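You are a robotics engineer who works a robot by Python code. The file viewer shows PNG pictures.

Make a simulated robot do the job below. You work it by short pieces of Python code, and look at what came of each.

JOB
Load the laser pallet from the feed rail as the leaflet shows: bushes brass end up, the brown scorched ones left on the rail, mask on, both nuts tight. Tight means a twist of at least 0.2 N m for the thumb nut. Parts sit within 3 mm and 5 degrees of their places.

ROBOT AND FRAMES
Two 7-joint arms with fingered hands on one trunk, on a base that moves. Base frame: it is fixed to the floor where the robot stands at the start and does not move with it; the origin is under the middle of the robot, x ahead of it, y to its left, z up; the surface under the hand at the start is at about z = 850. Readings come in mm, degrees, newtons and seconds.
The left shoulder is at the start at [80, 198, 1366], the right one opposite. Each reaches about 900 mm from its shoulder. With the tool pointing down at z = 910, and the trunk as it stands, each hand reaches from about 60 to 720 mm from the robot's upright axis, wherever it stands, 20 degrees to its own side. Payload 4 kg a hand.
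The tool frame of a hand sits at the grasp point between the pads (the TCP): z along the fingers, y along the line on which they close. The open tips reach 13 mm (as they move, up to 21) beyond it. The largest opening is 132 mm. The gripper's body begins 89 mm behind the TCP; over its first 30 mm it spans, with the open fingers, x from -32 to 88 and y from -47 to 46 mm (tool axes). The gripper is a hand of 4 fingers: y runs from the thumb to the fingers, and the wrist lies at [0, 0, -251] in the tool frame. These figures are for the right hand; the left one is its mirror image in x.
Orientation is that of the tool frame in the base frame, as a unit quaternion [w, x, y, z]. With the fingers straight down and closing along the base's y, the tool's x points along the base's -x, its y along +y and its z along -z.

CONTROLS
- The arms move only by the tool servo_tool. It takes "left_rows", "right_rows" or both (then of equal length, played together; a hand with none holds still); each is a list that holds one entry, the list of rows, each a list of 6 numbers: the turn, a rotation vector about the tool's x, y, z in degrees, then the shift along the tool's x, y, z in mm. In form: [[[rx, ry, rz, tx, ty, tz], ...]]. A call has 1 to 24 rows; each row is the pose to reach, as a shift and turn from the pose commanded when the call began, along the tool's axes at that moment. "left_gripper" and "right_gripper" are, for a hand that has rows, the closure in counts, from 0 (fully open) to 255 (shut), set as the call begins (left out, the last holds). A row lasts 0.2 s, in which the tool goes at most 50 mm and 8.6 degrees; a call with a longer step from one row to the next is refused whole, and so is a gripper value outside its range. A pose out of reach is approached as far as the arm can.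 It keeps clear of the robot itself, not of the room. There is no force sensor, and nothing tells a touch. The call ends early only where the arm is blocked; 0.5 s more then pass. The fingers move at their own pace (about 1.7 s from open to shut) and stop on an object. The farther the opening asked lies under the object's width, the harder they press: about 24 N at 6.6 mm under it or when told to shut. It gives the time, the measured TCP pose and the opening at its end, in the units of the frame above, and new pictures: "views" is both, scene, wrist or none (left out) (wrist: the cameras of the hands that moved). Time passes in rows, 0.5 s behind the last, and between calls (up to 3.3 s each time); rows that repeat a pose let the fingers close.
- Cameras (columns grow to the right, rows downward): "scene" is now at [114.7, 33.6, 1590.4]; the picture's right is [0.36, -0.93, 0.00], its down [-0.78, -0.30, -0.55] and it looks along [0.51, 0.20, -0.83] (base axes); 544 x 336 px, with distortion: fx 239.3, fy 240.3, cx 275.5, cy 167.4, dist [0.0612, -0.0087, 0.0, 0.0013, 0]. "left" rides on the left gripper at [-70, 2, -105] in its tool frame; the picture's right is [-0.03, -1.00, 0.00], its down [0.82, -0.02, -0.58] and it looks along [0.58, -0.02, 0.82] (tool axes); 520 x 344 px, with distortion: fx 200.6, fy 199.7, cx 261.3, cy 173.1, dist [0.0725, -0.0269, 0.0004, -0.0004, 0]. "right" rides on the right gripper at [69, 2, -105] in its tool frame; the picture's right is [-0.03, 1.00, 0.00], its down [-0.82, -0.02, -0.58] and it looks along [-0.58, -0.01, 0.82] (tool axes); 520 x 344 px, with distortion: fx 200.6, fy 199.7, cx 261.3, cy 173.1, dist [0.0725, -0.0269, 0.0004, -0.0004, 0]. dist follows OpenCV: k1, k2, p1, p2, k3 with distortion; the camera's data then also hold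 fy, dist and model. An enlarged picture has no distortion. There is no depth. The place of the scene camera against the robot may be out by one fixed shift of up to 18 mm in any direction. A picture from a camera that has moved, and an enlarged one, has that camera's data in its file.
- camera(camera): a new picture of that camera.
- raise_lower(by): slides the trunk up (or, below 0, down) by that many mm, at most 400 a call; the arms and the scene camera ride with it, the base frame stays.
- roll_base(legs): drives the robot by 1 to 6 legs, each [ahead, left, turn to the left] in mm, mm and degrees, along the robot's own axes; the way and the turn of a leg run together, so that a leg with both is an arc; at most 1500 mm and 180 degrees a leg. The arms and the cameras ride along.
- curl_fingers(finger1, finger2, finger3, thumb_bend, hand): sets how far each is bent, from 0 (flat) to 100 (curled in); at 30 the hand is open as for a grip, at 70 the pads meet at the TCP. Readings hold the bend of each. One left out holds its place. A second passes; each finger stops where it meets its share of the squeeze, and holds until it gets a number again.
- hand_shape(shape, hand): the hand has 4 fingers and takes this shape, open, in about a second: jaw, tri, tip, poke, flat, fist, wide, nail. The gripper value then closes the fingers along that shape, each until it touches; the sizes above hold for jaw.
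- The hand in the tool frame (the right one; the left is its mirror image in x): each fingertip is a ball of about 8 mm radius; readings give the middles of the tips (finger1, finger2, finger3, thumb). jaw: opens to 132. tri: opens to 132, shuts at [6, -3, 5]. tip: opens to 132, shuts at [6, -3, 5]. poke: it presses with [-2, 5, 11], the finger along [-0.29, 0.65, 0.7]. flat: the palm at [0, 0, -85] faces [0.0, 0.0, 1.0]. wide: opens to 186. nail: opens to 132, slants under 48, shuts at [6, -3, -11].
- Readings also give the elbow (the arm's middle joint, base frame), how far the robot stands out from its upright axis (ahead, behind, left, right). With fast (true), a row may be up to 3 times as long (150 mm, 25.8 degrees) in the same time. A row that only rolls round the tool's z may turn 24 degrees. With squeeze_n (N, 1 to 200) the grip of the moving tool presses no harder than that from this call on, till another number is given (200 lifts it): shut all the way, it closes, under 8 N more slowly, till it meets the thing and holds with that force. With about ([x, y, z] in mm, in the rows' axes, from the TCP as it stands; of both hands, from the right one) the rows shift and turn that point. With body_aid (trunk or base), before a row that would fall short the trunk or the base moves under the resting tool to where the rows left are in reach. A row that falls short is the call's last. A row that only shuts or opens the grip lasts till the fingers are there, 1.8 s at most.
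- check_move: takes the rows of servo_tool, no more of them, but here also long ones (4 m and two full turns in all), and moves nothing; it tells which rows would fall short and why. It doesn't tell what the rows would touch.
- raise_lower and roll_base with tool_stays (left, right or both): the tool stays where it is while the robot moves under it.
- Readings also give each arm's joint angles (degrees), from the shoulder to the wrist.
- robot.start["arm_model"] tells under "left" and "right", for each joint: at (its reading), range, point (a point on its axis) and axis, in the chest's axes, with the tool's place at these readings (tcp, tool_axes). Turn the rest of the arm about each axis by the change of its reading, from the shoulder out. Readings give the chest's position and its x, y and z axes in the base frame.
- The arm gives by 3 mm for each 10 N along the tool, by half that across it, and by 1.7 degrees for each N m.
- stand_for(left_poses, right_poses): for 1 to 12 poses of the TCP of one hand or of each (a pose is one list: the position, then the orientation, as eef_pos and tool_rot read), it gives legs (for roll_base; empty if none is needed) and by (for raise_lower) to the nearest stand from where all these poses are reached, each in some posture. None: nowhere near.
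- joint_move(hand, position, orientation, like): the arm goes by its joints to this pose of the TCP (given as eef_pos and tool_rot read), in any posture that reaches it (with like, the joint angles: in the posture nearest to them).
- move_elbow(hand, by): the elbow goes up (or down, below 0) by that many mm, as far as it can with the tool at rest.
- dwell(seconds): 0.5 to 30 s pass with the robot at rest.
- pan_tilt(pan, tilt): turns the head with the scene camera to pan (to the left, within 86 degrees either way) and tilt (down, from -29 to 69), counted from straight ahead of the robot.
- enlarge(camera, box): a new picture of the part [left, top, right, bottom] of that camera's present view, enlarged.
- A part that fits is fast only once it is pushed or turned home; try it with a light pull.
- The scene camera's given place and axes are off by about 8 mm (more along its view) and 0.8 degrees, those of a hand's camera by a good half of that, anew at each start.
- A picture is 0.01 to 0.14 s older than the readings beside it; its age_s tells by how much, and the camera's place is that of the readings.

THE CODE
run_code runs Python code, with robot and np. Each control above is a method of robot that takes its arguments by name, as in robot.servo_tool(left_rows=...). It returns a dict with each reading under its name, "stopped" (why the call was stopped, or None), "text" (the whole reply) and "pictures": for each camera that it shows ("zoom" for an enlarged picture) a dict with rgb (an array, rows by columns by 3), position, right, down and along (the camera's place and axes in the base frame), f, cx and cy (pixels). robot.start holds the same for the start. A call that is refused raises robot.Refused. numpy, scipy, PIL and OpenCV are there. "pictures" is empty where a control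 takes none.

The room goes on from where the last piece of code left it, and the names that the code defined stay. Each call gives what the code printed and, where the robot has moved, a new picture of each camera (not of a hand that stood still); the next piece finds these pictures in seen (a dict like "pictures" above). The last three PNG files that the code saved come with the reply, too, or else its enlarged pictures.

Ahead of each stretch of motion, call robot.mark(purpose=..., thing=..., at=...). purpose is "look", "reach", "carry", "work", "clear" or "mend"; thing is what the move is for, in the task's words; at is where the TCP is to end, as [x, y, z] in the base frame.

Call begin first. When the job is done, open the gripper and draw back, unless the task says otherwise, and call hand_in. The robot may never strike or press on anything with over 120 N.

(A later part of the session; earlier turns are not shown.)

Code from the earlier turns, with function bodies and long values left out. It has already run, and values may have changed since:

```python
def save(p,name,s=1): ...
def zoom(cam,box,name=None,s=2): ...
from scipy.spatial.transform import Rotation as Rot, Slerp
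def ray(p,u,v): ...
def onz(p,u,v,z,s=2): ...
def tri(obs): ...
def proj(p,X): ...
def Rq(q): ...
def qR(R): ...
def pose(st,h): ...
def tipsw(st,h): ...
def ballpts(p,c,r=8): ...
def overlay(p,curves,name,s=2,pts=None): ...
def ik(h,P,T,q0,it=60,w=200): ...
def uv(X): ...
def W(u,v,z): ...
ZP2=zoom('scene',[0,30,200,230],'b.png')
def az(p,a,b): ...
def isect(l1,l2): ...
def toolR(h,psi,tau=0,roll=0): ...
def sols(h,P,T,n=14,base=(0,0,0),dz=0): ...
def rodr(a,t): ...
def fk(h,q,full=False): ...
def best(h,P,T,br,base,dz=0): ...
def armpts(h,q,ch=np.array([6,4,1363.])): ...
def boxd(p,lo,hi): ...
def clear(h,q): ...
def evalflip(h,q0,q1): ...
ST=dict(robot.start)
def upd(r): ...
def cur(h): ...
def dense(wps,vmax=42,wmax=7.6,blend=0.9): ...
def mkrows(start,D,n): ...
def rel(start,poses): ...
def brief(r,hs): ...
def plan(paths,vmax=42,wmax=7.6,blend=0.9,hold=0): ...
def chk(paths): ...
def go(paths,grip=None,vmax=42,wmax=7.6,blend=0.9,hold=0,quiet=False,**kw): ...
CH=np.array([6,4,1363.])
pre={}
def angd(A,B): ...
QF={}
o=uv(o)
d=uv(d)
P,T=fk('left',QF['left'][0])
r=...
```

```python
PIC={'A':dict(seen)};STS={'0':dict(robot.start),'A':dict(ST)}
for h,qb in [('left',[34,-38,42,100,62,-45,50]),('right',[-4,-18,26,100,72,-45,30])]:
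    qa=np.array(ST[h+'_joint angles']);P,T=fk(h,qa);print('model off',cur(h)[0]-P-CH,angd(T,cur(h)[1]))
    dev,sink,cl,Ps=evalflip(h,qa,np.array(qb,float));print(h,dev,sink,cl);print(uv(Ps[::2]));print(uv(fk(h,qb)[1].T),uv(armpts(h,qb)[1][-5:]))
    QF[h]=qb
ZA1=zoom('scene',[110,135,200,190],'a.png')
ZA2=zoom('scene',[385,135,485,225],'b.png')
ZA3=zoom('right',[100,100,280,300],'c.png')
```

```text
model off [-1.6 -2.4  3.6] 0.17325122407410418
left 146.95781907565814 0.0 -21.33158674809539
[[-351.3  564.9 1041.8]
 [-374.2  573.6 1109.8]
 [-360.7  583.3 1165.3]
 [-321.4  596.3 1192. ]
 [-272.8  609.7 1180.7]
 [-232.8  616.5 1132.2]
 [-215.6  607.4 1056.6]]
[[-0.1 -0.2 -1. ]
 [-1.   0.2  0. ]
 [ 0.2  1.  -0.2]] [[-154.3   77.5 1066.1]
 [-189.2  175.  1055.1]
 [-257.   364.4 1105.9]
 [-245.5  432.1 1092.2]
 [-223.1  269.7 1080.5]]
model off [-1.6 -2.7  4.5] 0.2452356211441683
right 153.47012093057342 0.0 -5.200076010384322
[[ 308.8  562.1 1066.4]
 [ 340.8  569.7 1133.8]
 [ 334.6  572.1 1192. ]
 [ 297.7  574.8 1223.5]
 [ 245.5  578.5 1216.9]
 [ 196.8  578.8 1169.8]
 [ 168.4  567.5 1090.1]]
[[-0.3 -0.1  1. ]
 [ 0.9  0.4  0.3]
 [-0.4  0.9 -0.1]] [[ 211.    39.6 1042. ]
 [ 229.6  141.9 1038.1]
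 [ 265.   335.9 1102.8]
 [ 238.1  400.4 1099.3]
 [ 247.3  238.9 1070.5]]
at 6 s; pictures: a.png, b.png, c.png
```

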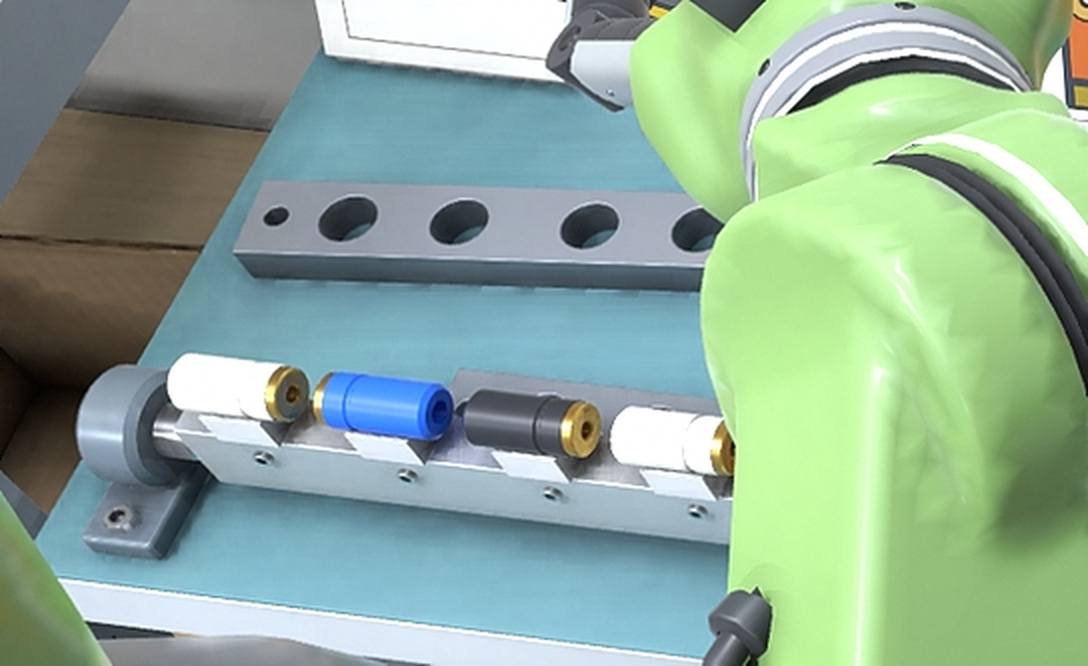

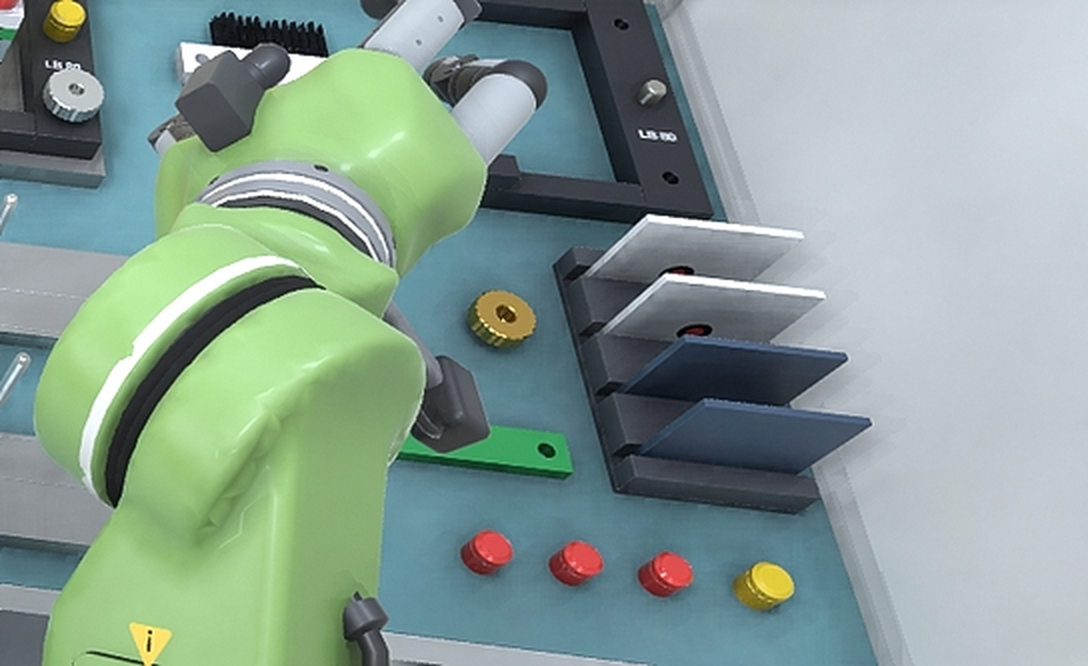

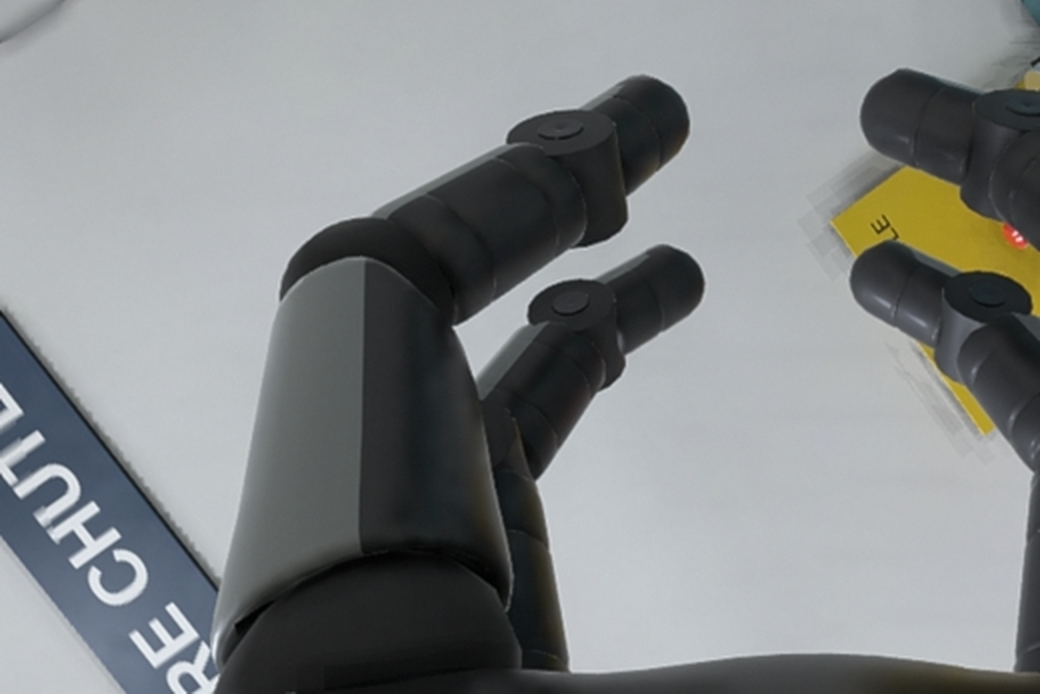

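```python
for h in ('left','right'):
    P,T=fk(h,QF[h]);P=P+CH+np.array([-1.6,-2.5,4])
    robot.mark(purpose='reach',thing='nest strip' if h=='left' else 'blue bush',at=P.tolist())
    try:
        r=upd(robot.joint_move(hand=h,position=P.tolist(),orientation=qR(T),like=[float(x) for x in QF[h]]));brief(r,[h])
    except robot.Refused as e:
        print(h,'refused',e);break
```

```text
t=8.1 stopped=None
 left uv=[-212.9  604.7 1060. ] gap=54.4 q=[34, -37, 40, 102, 62, -45, 50]
t=10.8 stopped=None
 right uv=[ 171.1  565.9 1094.8] gap=30.1 q=[-4, -44, 74, 63, 88, -39, 6]
at 11 s; pictures: scene, right, left
```

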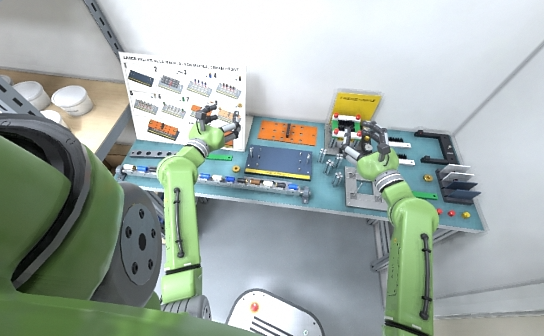

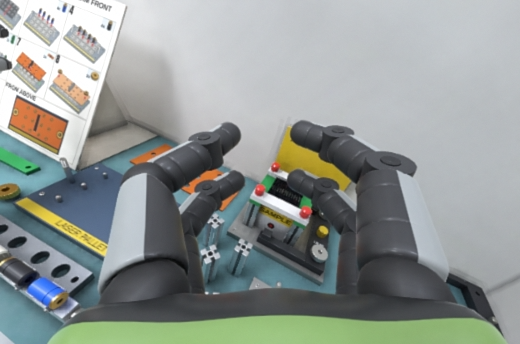

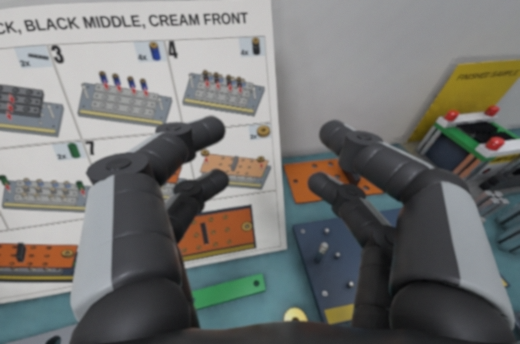

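```python
PIC['B']=dict(seen);STS['B']=dict(ST)
ZB1=zoom('right',[0,200,130,330],'a.png')
ZB2=zoom('right',[0,130,150,260],'b.png')
ZB3=zoom('scene',[235,140,325,210],'c.png')
```

```text
at 11 s; pictures: a.png, b.png, c.png
```

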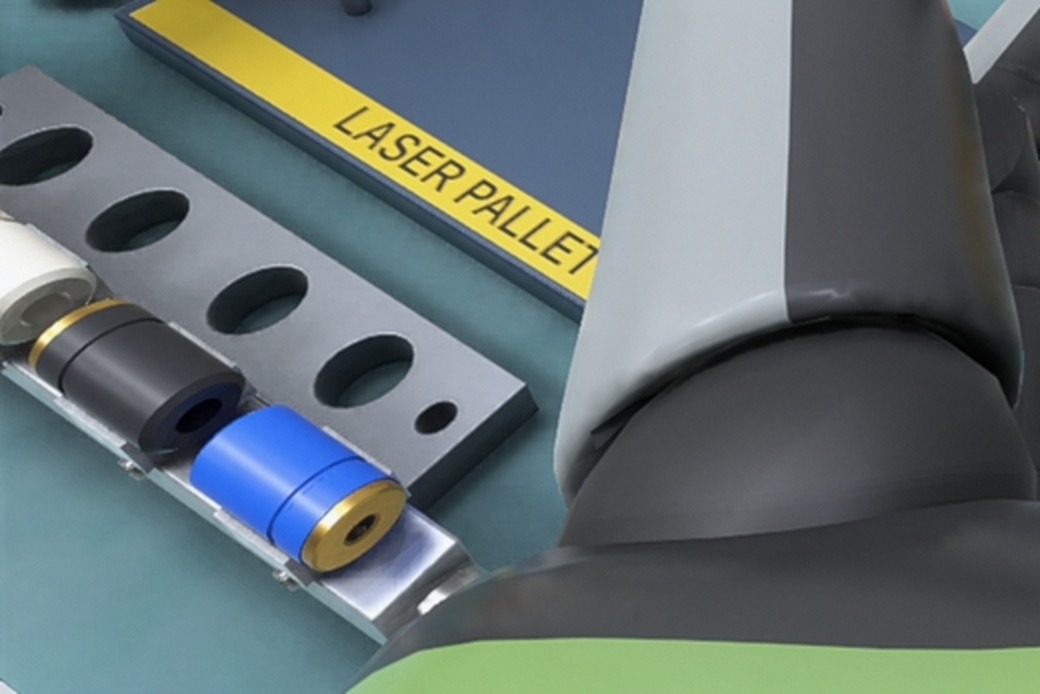

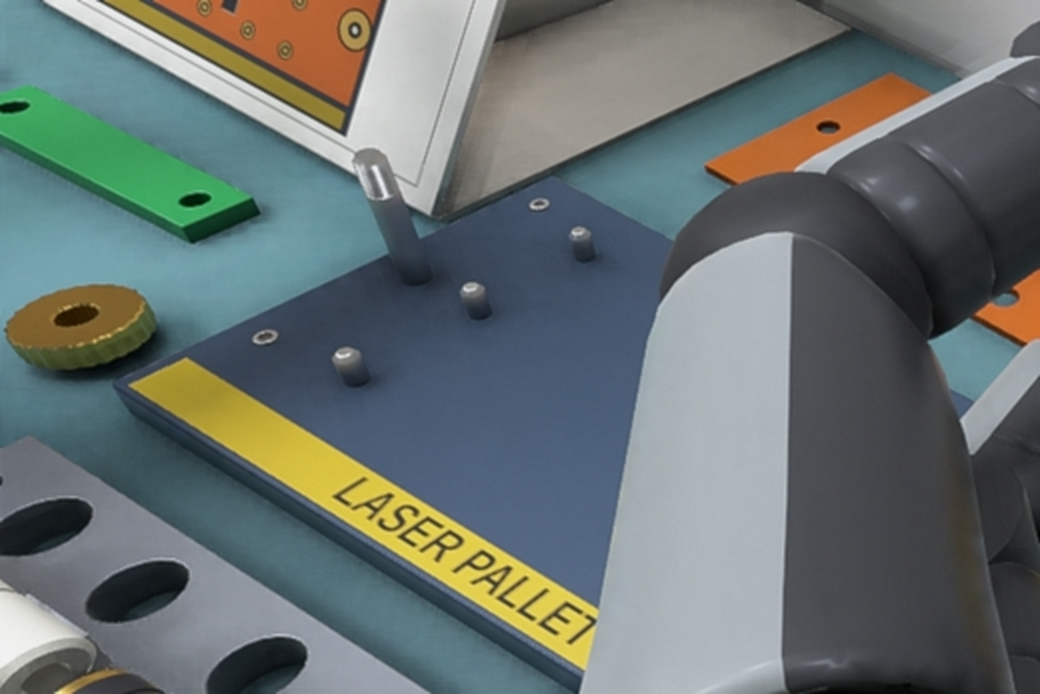

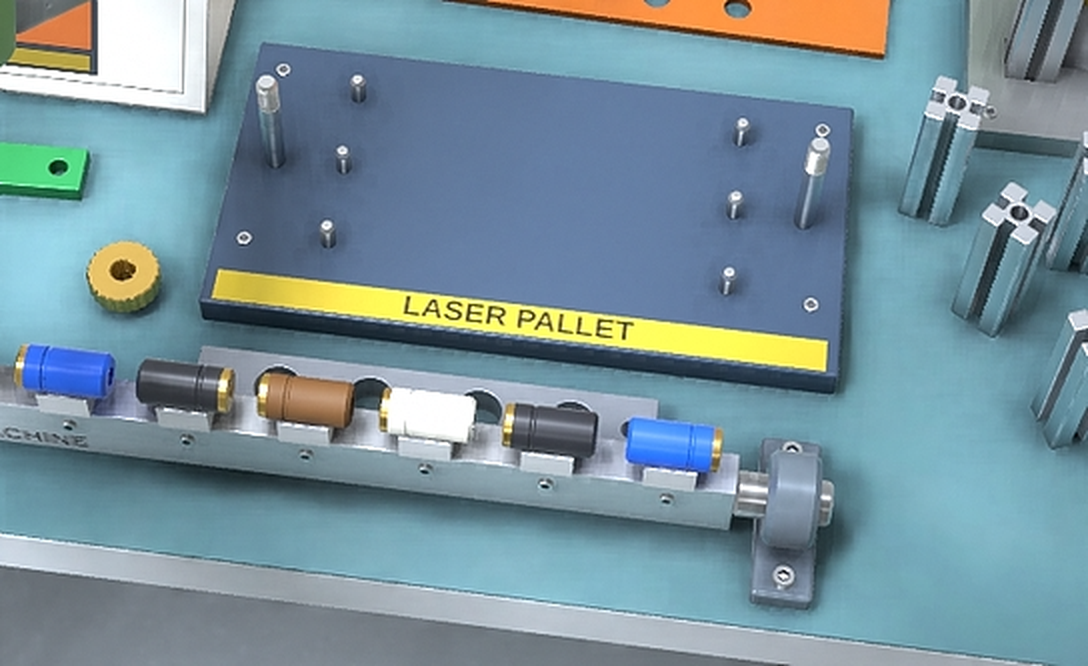

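```python
def pinchpose(h,X,psi,tau):
    R=toolR(h,psi,tau);off=np.array([18 if h=='right' else -18,0,5.]);return X-R@off,R
tests=[('left','strip1',W(-497,564,880),-90,0),('left','pal',W(-41,641,880),-90,0),('left','pick2',W(-486,481,895),-90,0),
('left','pick7',W(-273,481,895),-90,-50),('left','pick13',W(-3,481,895),-90,-50),
('left','place FR',W(-95,641,895),-140,40),('left','place FR',W(15,573,895),-140,40),('left','place FR',W(15,641,895),-140,40),
('right','pick1',W(-525,481,895),90,-50),('right','pick14',W(60,481,895),90,-50),('right','place FL',W(15,573,895),140,40),('right','place FL',W(-95,641,895),140,40),
('right','nut2',W(476,607,860),150,0),('right','mask',W(-25,715,870),180,0),('right','nut R',W(60,607,920),150,0),('left','nut L',W(-143,607,920),-150,0)]
for base,dz in [((-90,95,14.3),0)]:
  for h,n,P,psi,tau in tests:
    print('  ',h,n,best(h,*pinchpose(h,P,psi,tau),-1,base,dz))
```

```text
left strip1 [30, 1, 41, 62, 48, -132, 18]
   left pal [-26, 19, 35, 43, 41, -120, 67]
   left pick2 [35, -17, 50, 76, 55, -142, 20]
   left pick7 [32, -25, 59, 53, 105, -148, 36]
   left pick13 [-15, -24, 38, 81, 79, -99, 43]
   left place FR [-40, 5, 34, 61, -3, -111, 22]
   left place FR [-55, 13, 33, 50, 1, -121, 42]
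   left place FR [-49, 28, 17, 47, -3, -112, 34]
   right pick1 [-54, 28, 16, 39, 53, -54, 51]
   right pick14 [28, -28, 59, 58, 102, -143, 36]
   right place FL [-34, -17, 33, 90, -1, -113, 14]
   right place FL [-41, 5, 34, 60, -3, -111, 23]
   right nut2 [41, 51, 2, 32, 31, -102, -69]
   right mask [-13, 41, 12, 37, 35, -109, -42]
   right nut R [-5, -5, 59, 52, 50, -135, -5]
   left nut L [-17, 0, 58, 46, 48, -131, 5]
at 11 s; pictures: none, as the robot has not moved
```

```python
robot.mark(purpose='reach',thing='nest strip',at=W(-435,633,1060).tolist())
r=upd(robot.roll_base(legs=[[89,92,14.3]]));print(r['text'])
r=upd(robot.pan_tilt(pan=8,tilt=60));print(r['text'][-200:]);brief(r,['left','right'])
```

```text
time_s: 12.7
left_eef_pos: [504.4, 583.2, 1060.5]
left_tool_rot: [0.624, -0.114, 0.765, 0.116]
left_finger_gap: 54.4
left_shape: jaw
left_bend: [54.0, 54.0, 54.0, 53.0]
left_fingertips: [[-17.6, 34.7, 5.2], [17.5, 35.7, 4.8], [18.4, -35.8, 5.5], [-18.0, -35.1, 5.2]]
left_joint angles: [33.9, -36.2, 38.9, 102.2, 61.5, -45.4, 50.9]
left_elbow: [65.6, 273.4, 1068.6]
right_eef_pos: [654.2, 227.3, 1093.8]
right_tool_rot: [-0.207, 0.605, 0.401, 0.656]
right_finger_gap: 30.1
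right_shape: tip
right_bend: [61.0, 61.0, 61.0, 61.0]
right_fingertips: [[17.8, 23.5, 4.9], [-18.7, 23.0, 5.0], [-18.0, -23.2, 5.6], [18.0, -22.8, 5.1]]
right_joint angles: [-4.0, -43.5, 74.2, 63.4, 88.4, -38.9, 6.0]
right_elbow: [203.1, -67.4, 1121.2]
trunk travel left (down, up): [-779.0, 61.0]
robot x, y, heading: [75.6, 102.5, 14.7]
stands out: [621.0, 275.0, 423.0, 275.0]
chest position: [76.7, 106.7, 1369.8]
chest axes: [[0.9687, 0.2483, -0.0024], [-0.2483, 0.9687, -0.0021], [0.0018, 0.0026, 1.0]]
head pan, tilt: [21.1, 56.4]
.7]
stands out: [620.0, 275.0, 421.0, 275.0]
chest position: [75.5, 103.2, 1368.5]
chest axes: [[0.9687, 0.2482, -0.001], [-0.2482, 0.9687, -0.0003], [0.0009, 0.0005, 1.0]]
head pan, tilt: [7.9, 60.1]
t=13.8 stopped=None
 left uv=[-437.3  630.3 1061.8] gap=54.4 q=[34, -36, 39, 102, 61, -45, 51]
 right uv=[ -56.4  687.6 1094.2] gap=30.1 q=[-4, -43, 74, 63, 88, -39, 6]
at 14 s; pictures: scene, right, left
```

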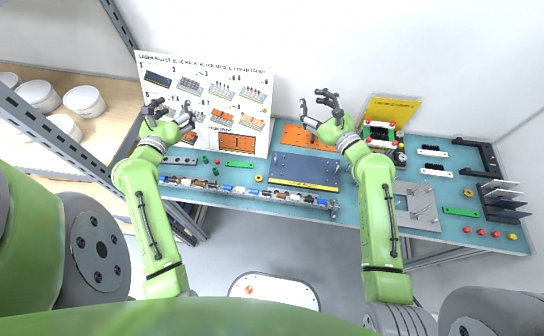

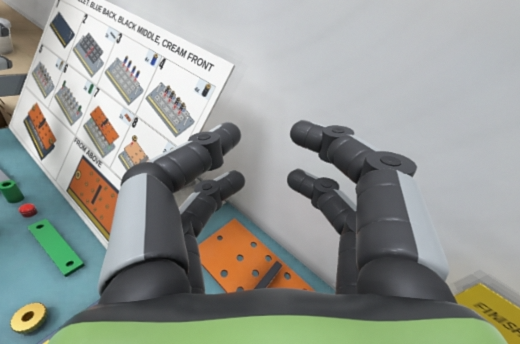

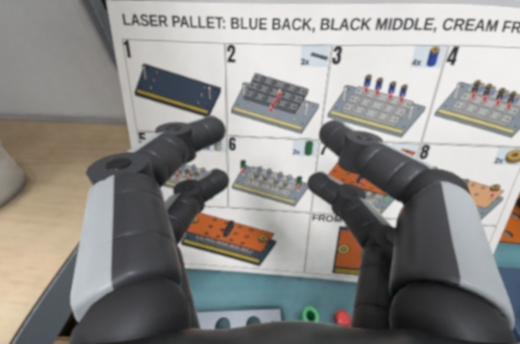

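```python
PIC['C']=dict(seen);STS['C']=dict(ST)
ZC1=zoom('scene',[262,145,348,200],'a.png')
ZC2=zoom('scene',[160,145,270,205],'b.png')
ZC3=zoom('scene',[205,122,265,160],'c.png')
ZC4=zoom('scene',[255,172,345,226])
ZC5=zoom('scene',[270,118,350,168])
ZC6=zoom('scene',[430,165,510,225])
ZCr=zoom('right',[0,170,130,344])
ZCr2=zoom('right',[180,190,330,300])
```

```text
at 14 s; pictures: a.png, b.png, c.png
```

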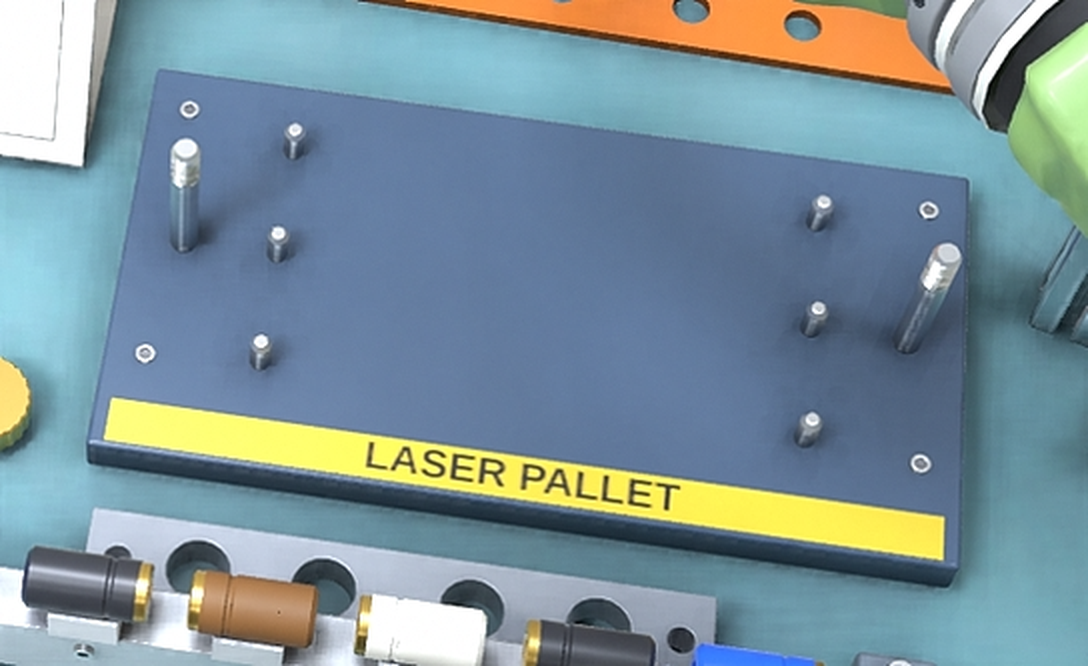

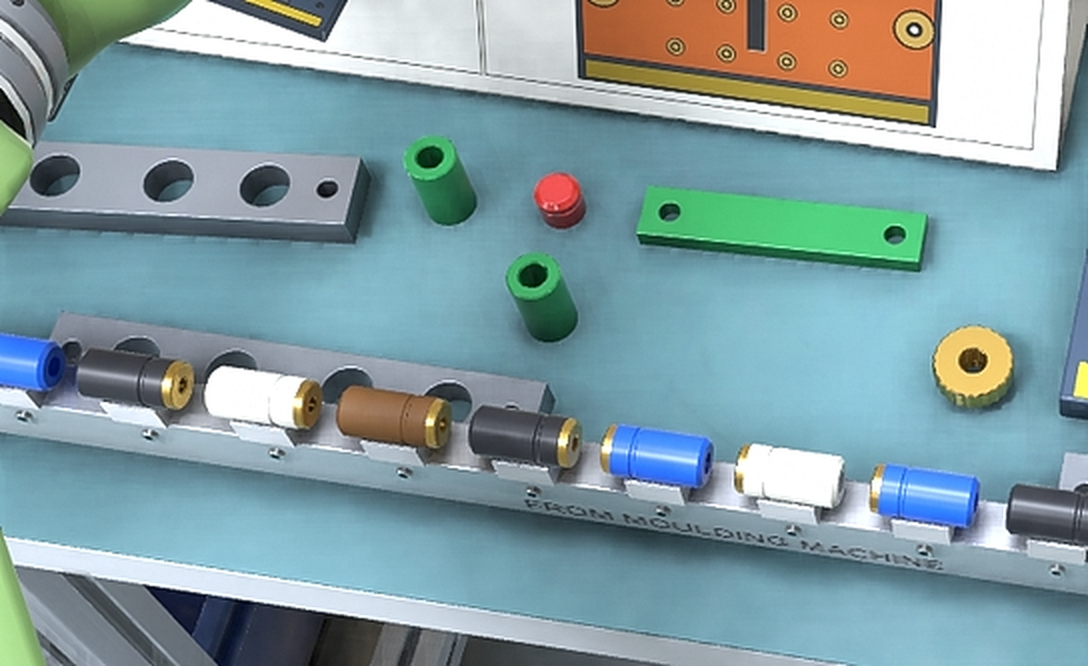

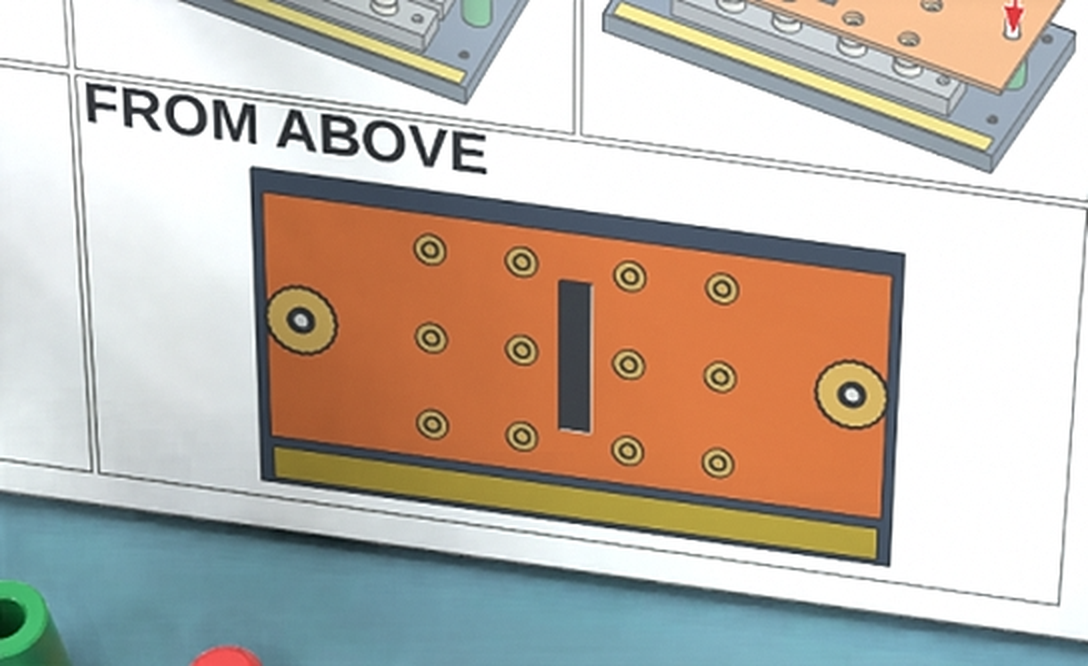

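```python
pl={'left':[(W(-480,566,955),toolR('left',-90,0))],'right':[pinchpose('right',W(120,555,1000),90,-50)]}
r=chk(pl)
if 'every row is in reach' in r['text']:
    robot.mark(purpose='reach',thing='nest strip',at=pl['left'][0][0].tolist())
    r=go(pl)
```

```text
every row is in reach
left fingertips at the last pose, as now bent (base frame): [[469.0, 598.0, 949.0], [460.0, 633.0, 949.0], [392.0, 615.0, 949.0], [401.0, 581.0, 949.0]]
right fingertips at the last pose, as now bent (base frame): [[590.0, 27.0, 1000.0], [596.0, 5.0, 972.0], [551.0, -6.0, 972.0], [545.0, 16.0, 999.0]]
time_s: 15.7
left_eef_pos: [492.4, 584.7, 1044.9]
left_tool_rot: [0.555, 0.014, 0.825, 0.104]
left_finger_gap: 54.4
left_shape: jaw
left_bend: [54.0, 54.0, 54.0, 53.0]
left_fingertips: [[-17.6, 34.7, 5.2], [17.5, 35.7, 4.8], [18.4, -35.8, 5.5], [-18.0, -35.1, 5.2]]
left_joint angles: [41.5, -33.4, 45.8, 96.8, 70.3, -71.3, 46.7]
left_elbow: [90.4, 295.4, 1071.0]
right_eef_pos: [640.0, 197.0, 1081.5]
right_tool_rot: [-0.226, 0.609, 0.447, 0.615]
right_finger_gap: 30.2
right_shape: tip
right_bend: [61.0, 61.0, 61.0, 61.0]
right_fingertips: [[17.8, 23.5, 4.9], [-18.7, 23.0, 5.0], [-18.0, -23.2, 5.6], [18.0, -22.8, 5.1]]
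right_joint angles: [3.7, -42.7, 72.3, 67.7, 87.1, -56.2, 16.2]
right_elbow: [202.7, -68.1, 1114.8]
left joints allow a turn about the tool's z of: [220.0, -60.0]
right joints allow a turn about the tool's z of: [170.0, -200.0]
trunk travel left (down, up): [-776.0, 64.0]
robot x, y, heading: [75.4, 102.2, 14.7]
stands out: [605.0, 275.0, 443.0, 275.0]
chest position: [75.5, 104.0, 1365.3]
chest axes: [[0.9687, 0.2482, -0.0007], [-0.2482, 0.9687, -0.0002], [0.0006, 0.0003, 1.0]]
head pan, tilt: [7.9, 60.1]
stopped in row 5 (right hand): the arm was blocked (arm near the robot's body); the commanded pose is now the measured one
t=15.7 stopped=stopped in row 5 (right hand): the arm was blocked (arm near the robot's body); the commanded pose is now the measured one
 left uv=[-445.   621.6 1044.9] gap=54.4 q=[42, -33, 46, 97, 70, -71, 47]
 right uv=[ -32.8  668.8 1081.5] gap=30.2 q=[4, -43, 72, 68, 87, -56, 16]
   err left [35.  55.6 89.9] 97.38 rows 17
   err right [-168.2  113.8   92.1] 53.38 rows 17
at 16 s; pictures: scene, right, left
```

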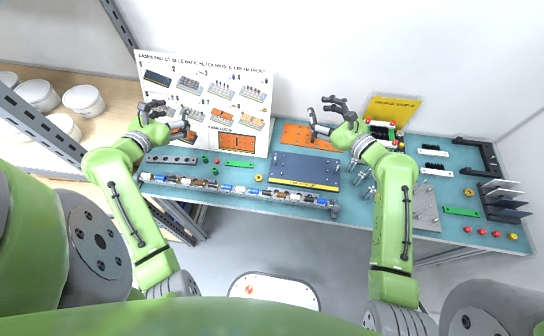

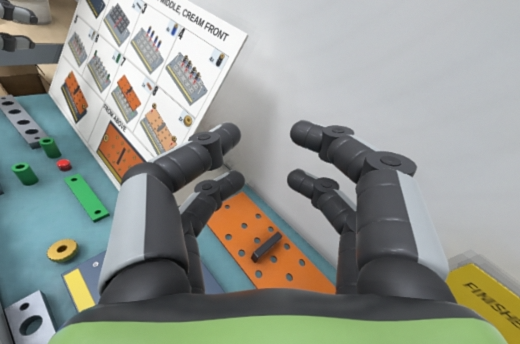

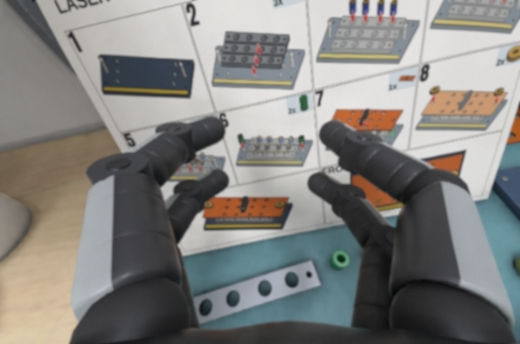

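```python
PIC['D']=dict(seen);STS['D']=dict(ST)
ZDr=zoom('right',[0,90,140,344]);ZDr2=zoom('right',[190,180,350,300]);ZDl=zoom('left',[190,235,360,330])
def chest():
    return np.array(ST['chest position']),np.array(ST['chest axes']).T
def sim(h,wps,every=2,**kw):
    c,A=chest();q=np.array(ST[h+'_joint angles'],float)
    p,R=cur(h);P0_,T0_=fk(h,q);dP=A.T@(p-c)-P0_
    for i,(P,T) in enumerate(plan({h:wps},**kw)[h]):
        q,e=ik(h,A.T@(P-c)-dP,A.T@T,q,20)
        if i%every==0 or e>1: print(i,q.round().astype(int),round(e,1),uv(P).round())
    print('end',q.round().astype(int))
def mixR(A,B,t): return Slerp([0,1],Rot.from_matrix([A,B]))([t]).as_matrix()[0]
g=pinchpose('right',W(120,560,1000),90,-50)
mid=(W(-35,655,1055),mixR(cur('right')[1],g[1],0.55))
sim('right',[mid,g]);sim('left',pl['left'],3)
```

```text
0 [  4 -42  73  67  87 -58  18] 0.0 [ -33.  668. 1080.]
2 [  7 -36  77  59  87 -79  28] 0.0 [ -34.  662. 1068.]
4 [  9 -26  80  48  90 -98  36] 0.0 [ -30.  652. 1054.]
6 [  18  -23   81   41   98 -119   39] 0.0 [  33.  617. 1029.]
8 [  26  -17   82   30  105 -139   42] 0.0 [  99.  580. 1003.]
10 [  29  -13   82   23  108 -150   44] 0.1 [135. 560. 989.]
end [  29  -13   82   23  108 -150   44]
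0 [ 42 -33  46  96  71 -73  47] 0.1 [-445.  621. 1044.]
3 [ 44 -26  51  89  75 -99  46] 0.0 [-453.  608. 1024.]
6 [  42  -18   55   80   76 -120   46] 0.0 [-461.  596. 1003.]
9 [  37  -11   57   71   73 -136   43] 0.0 [-469.  583.  983.]
12 [  30   -5   55   65   66 -148   38] 0.0 [-477.  571.  963.]
end [  27   -3   53   64   62 -151   35]
at 16 s; pictures: 054_zoom.png, 055_zoom.png, 056_zoom.png
```

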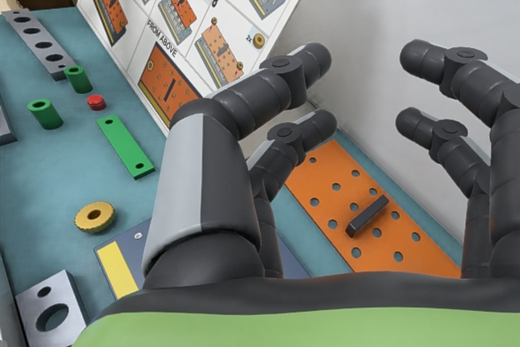

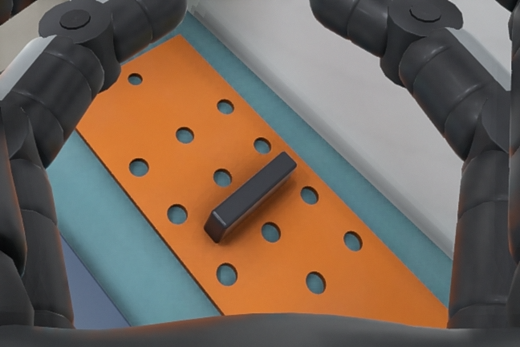

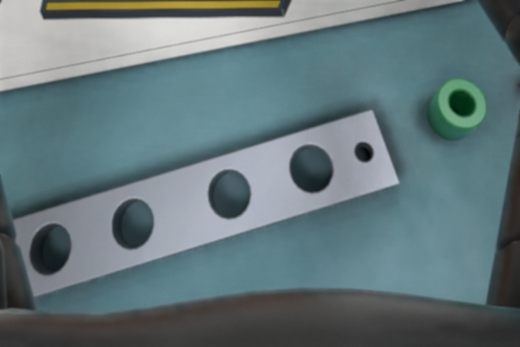

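```python
pl['right']=[mid,g]
robot.mark(purpose='reach',thing='nest strip',at=pl['left'][0][0].tolist())
r=go(pl)
```

```text
t=19.1 stopped=None
 left uv=[-479.9  564.3  955. ] gap=54.4 q=[28, -4, 55, 63, 61, -149, 34]
 right uv=[134.7 562.  989. ] gap=30.2 q=[29, -14, 83, 23, 108, -149, 43]
   err left [ 0.1 -1.7  0. ] 0.35 rows 15
   err right [-0.7  2.  -0.4] 0.28 rows 15
at 19 s; pictures: scene, right, left
```

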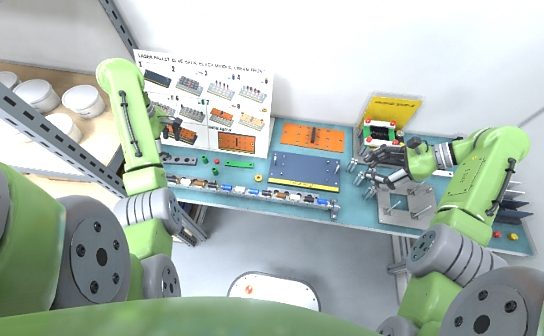

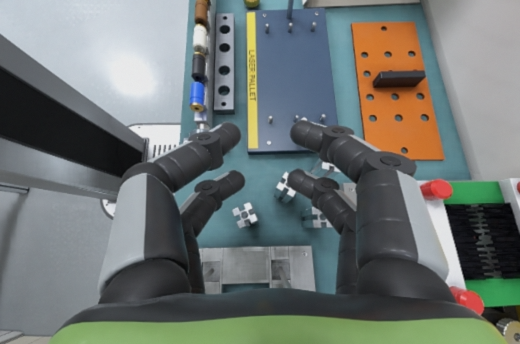

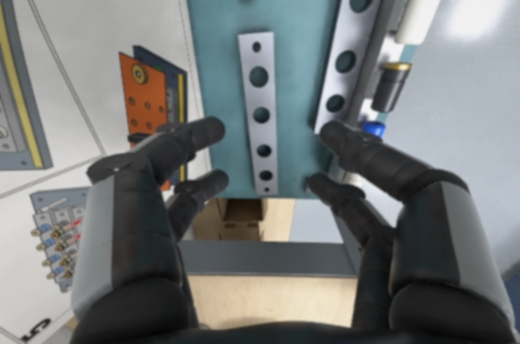

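```python
PIC['E']=dict(seen);STS['E']=dict(ST)
ZEr1=zoom('right',[180,0,345,160],'a.png')
ZEr2=zoom('right',[335,10,460,170],'b.png')
ZEl1=zoom('left',[215,25,310,200],'c.png')
ZEl2=zoom('left',[300,0,445,145])
```

```text
at 19 s; pictures: a.png, b.png, c.png
```

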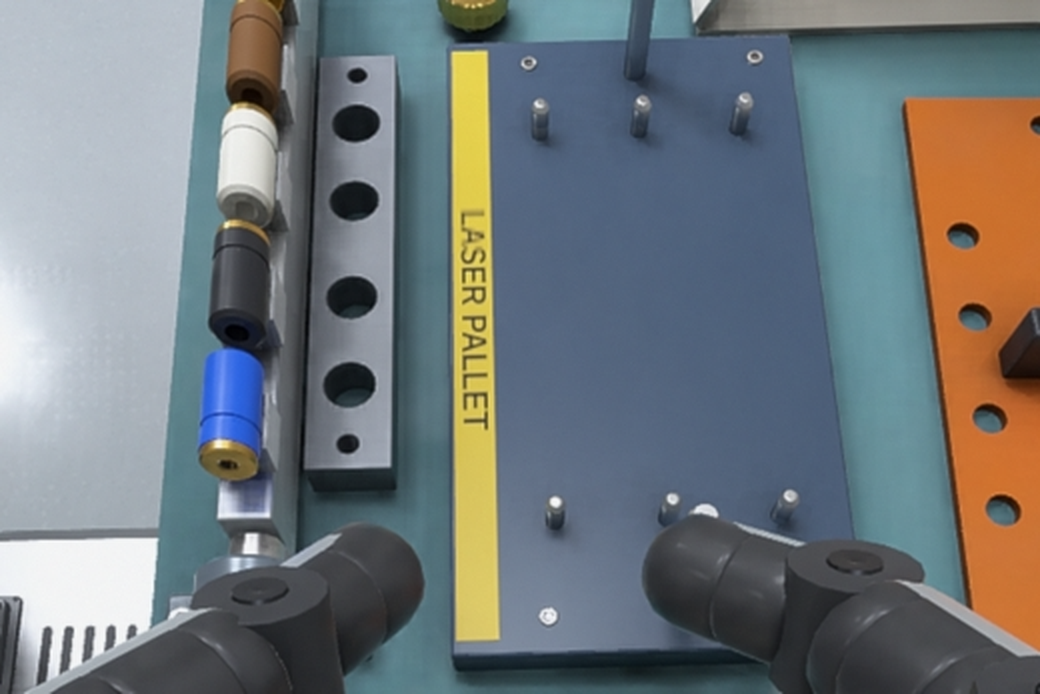

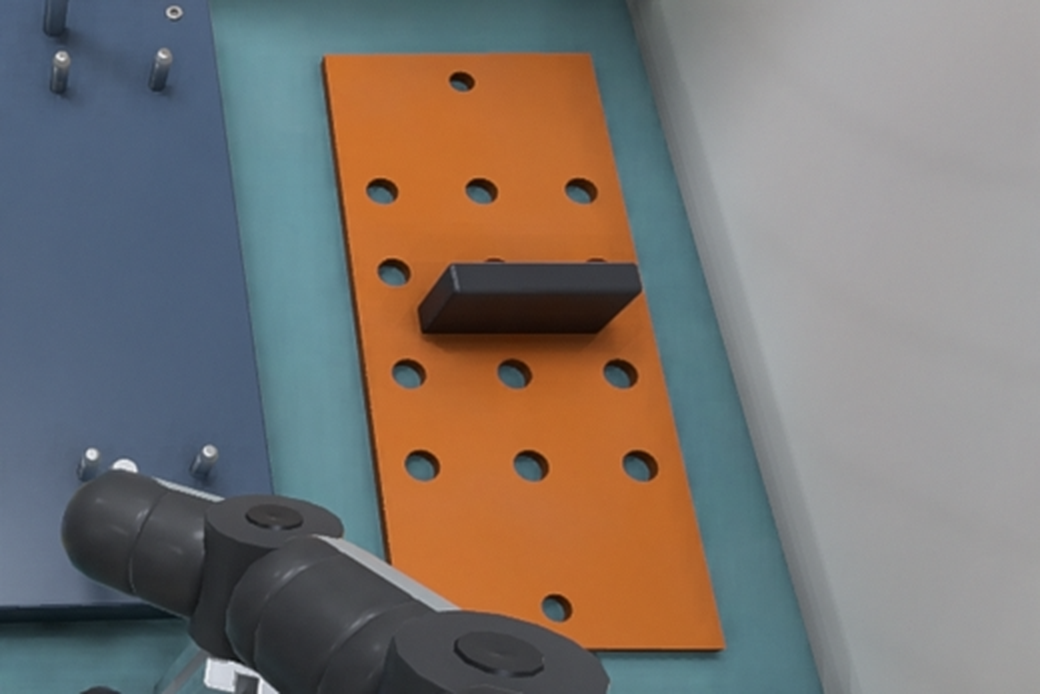

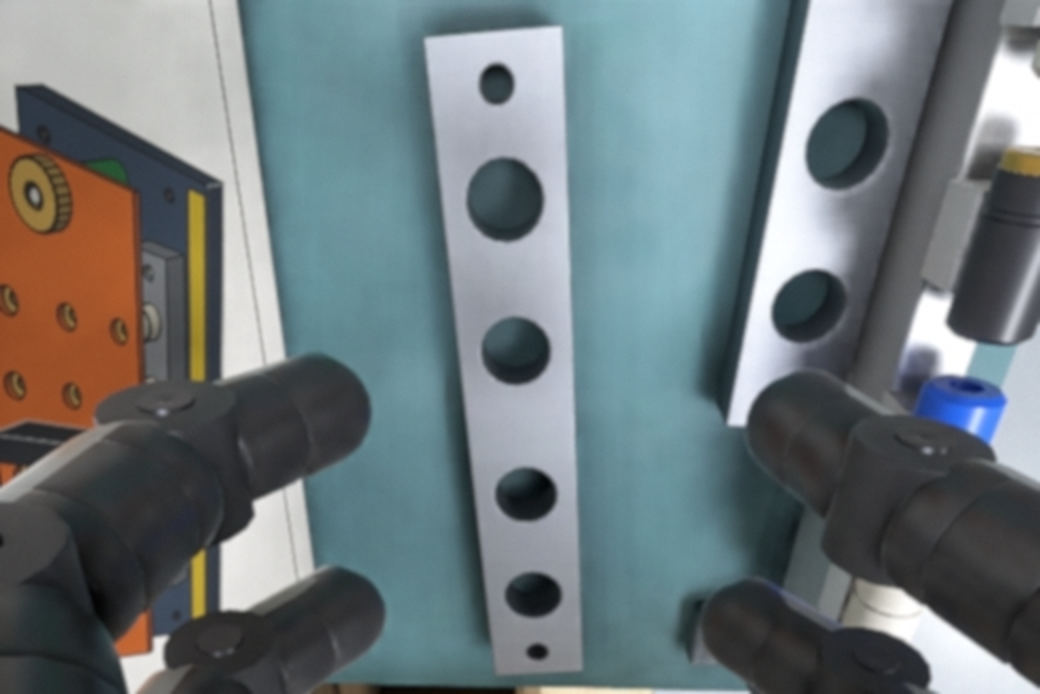

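```python
save(ZEl2,'a.png',2)
ZEr3=zoom('right',[180,70,270,140],'b.png')
ZEs=zoom('scene',[262,145,348,200]);ZEs2=zoom('scene',[270,112,356,160],'c.png')
```

```text
at 19 s; pictures: a.png, b.png, c.png
```

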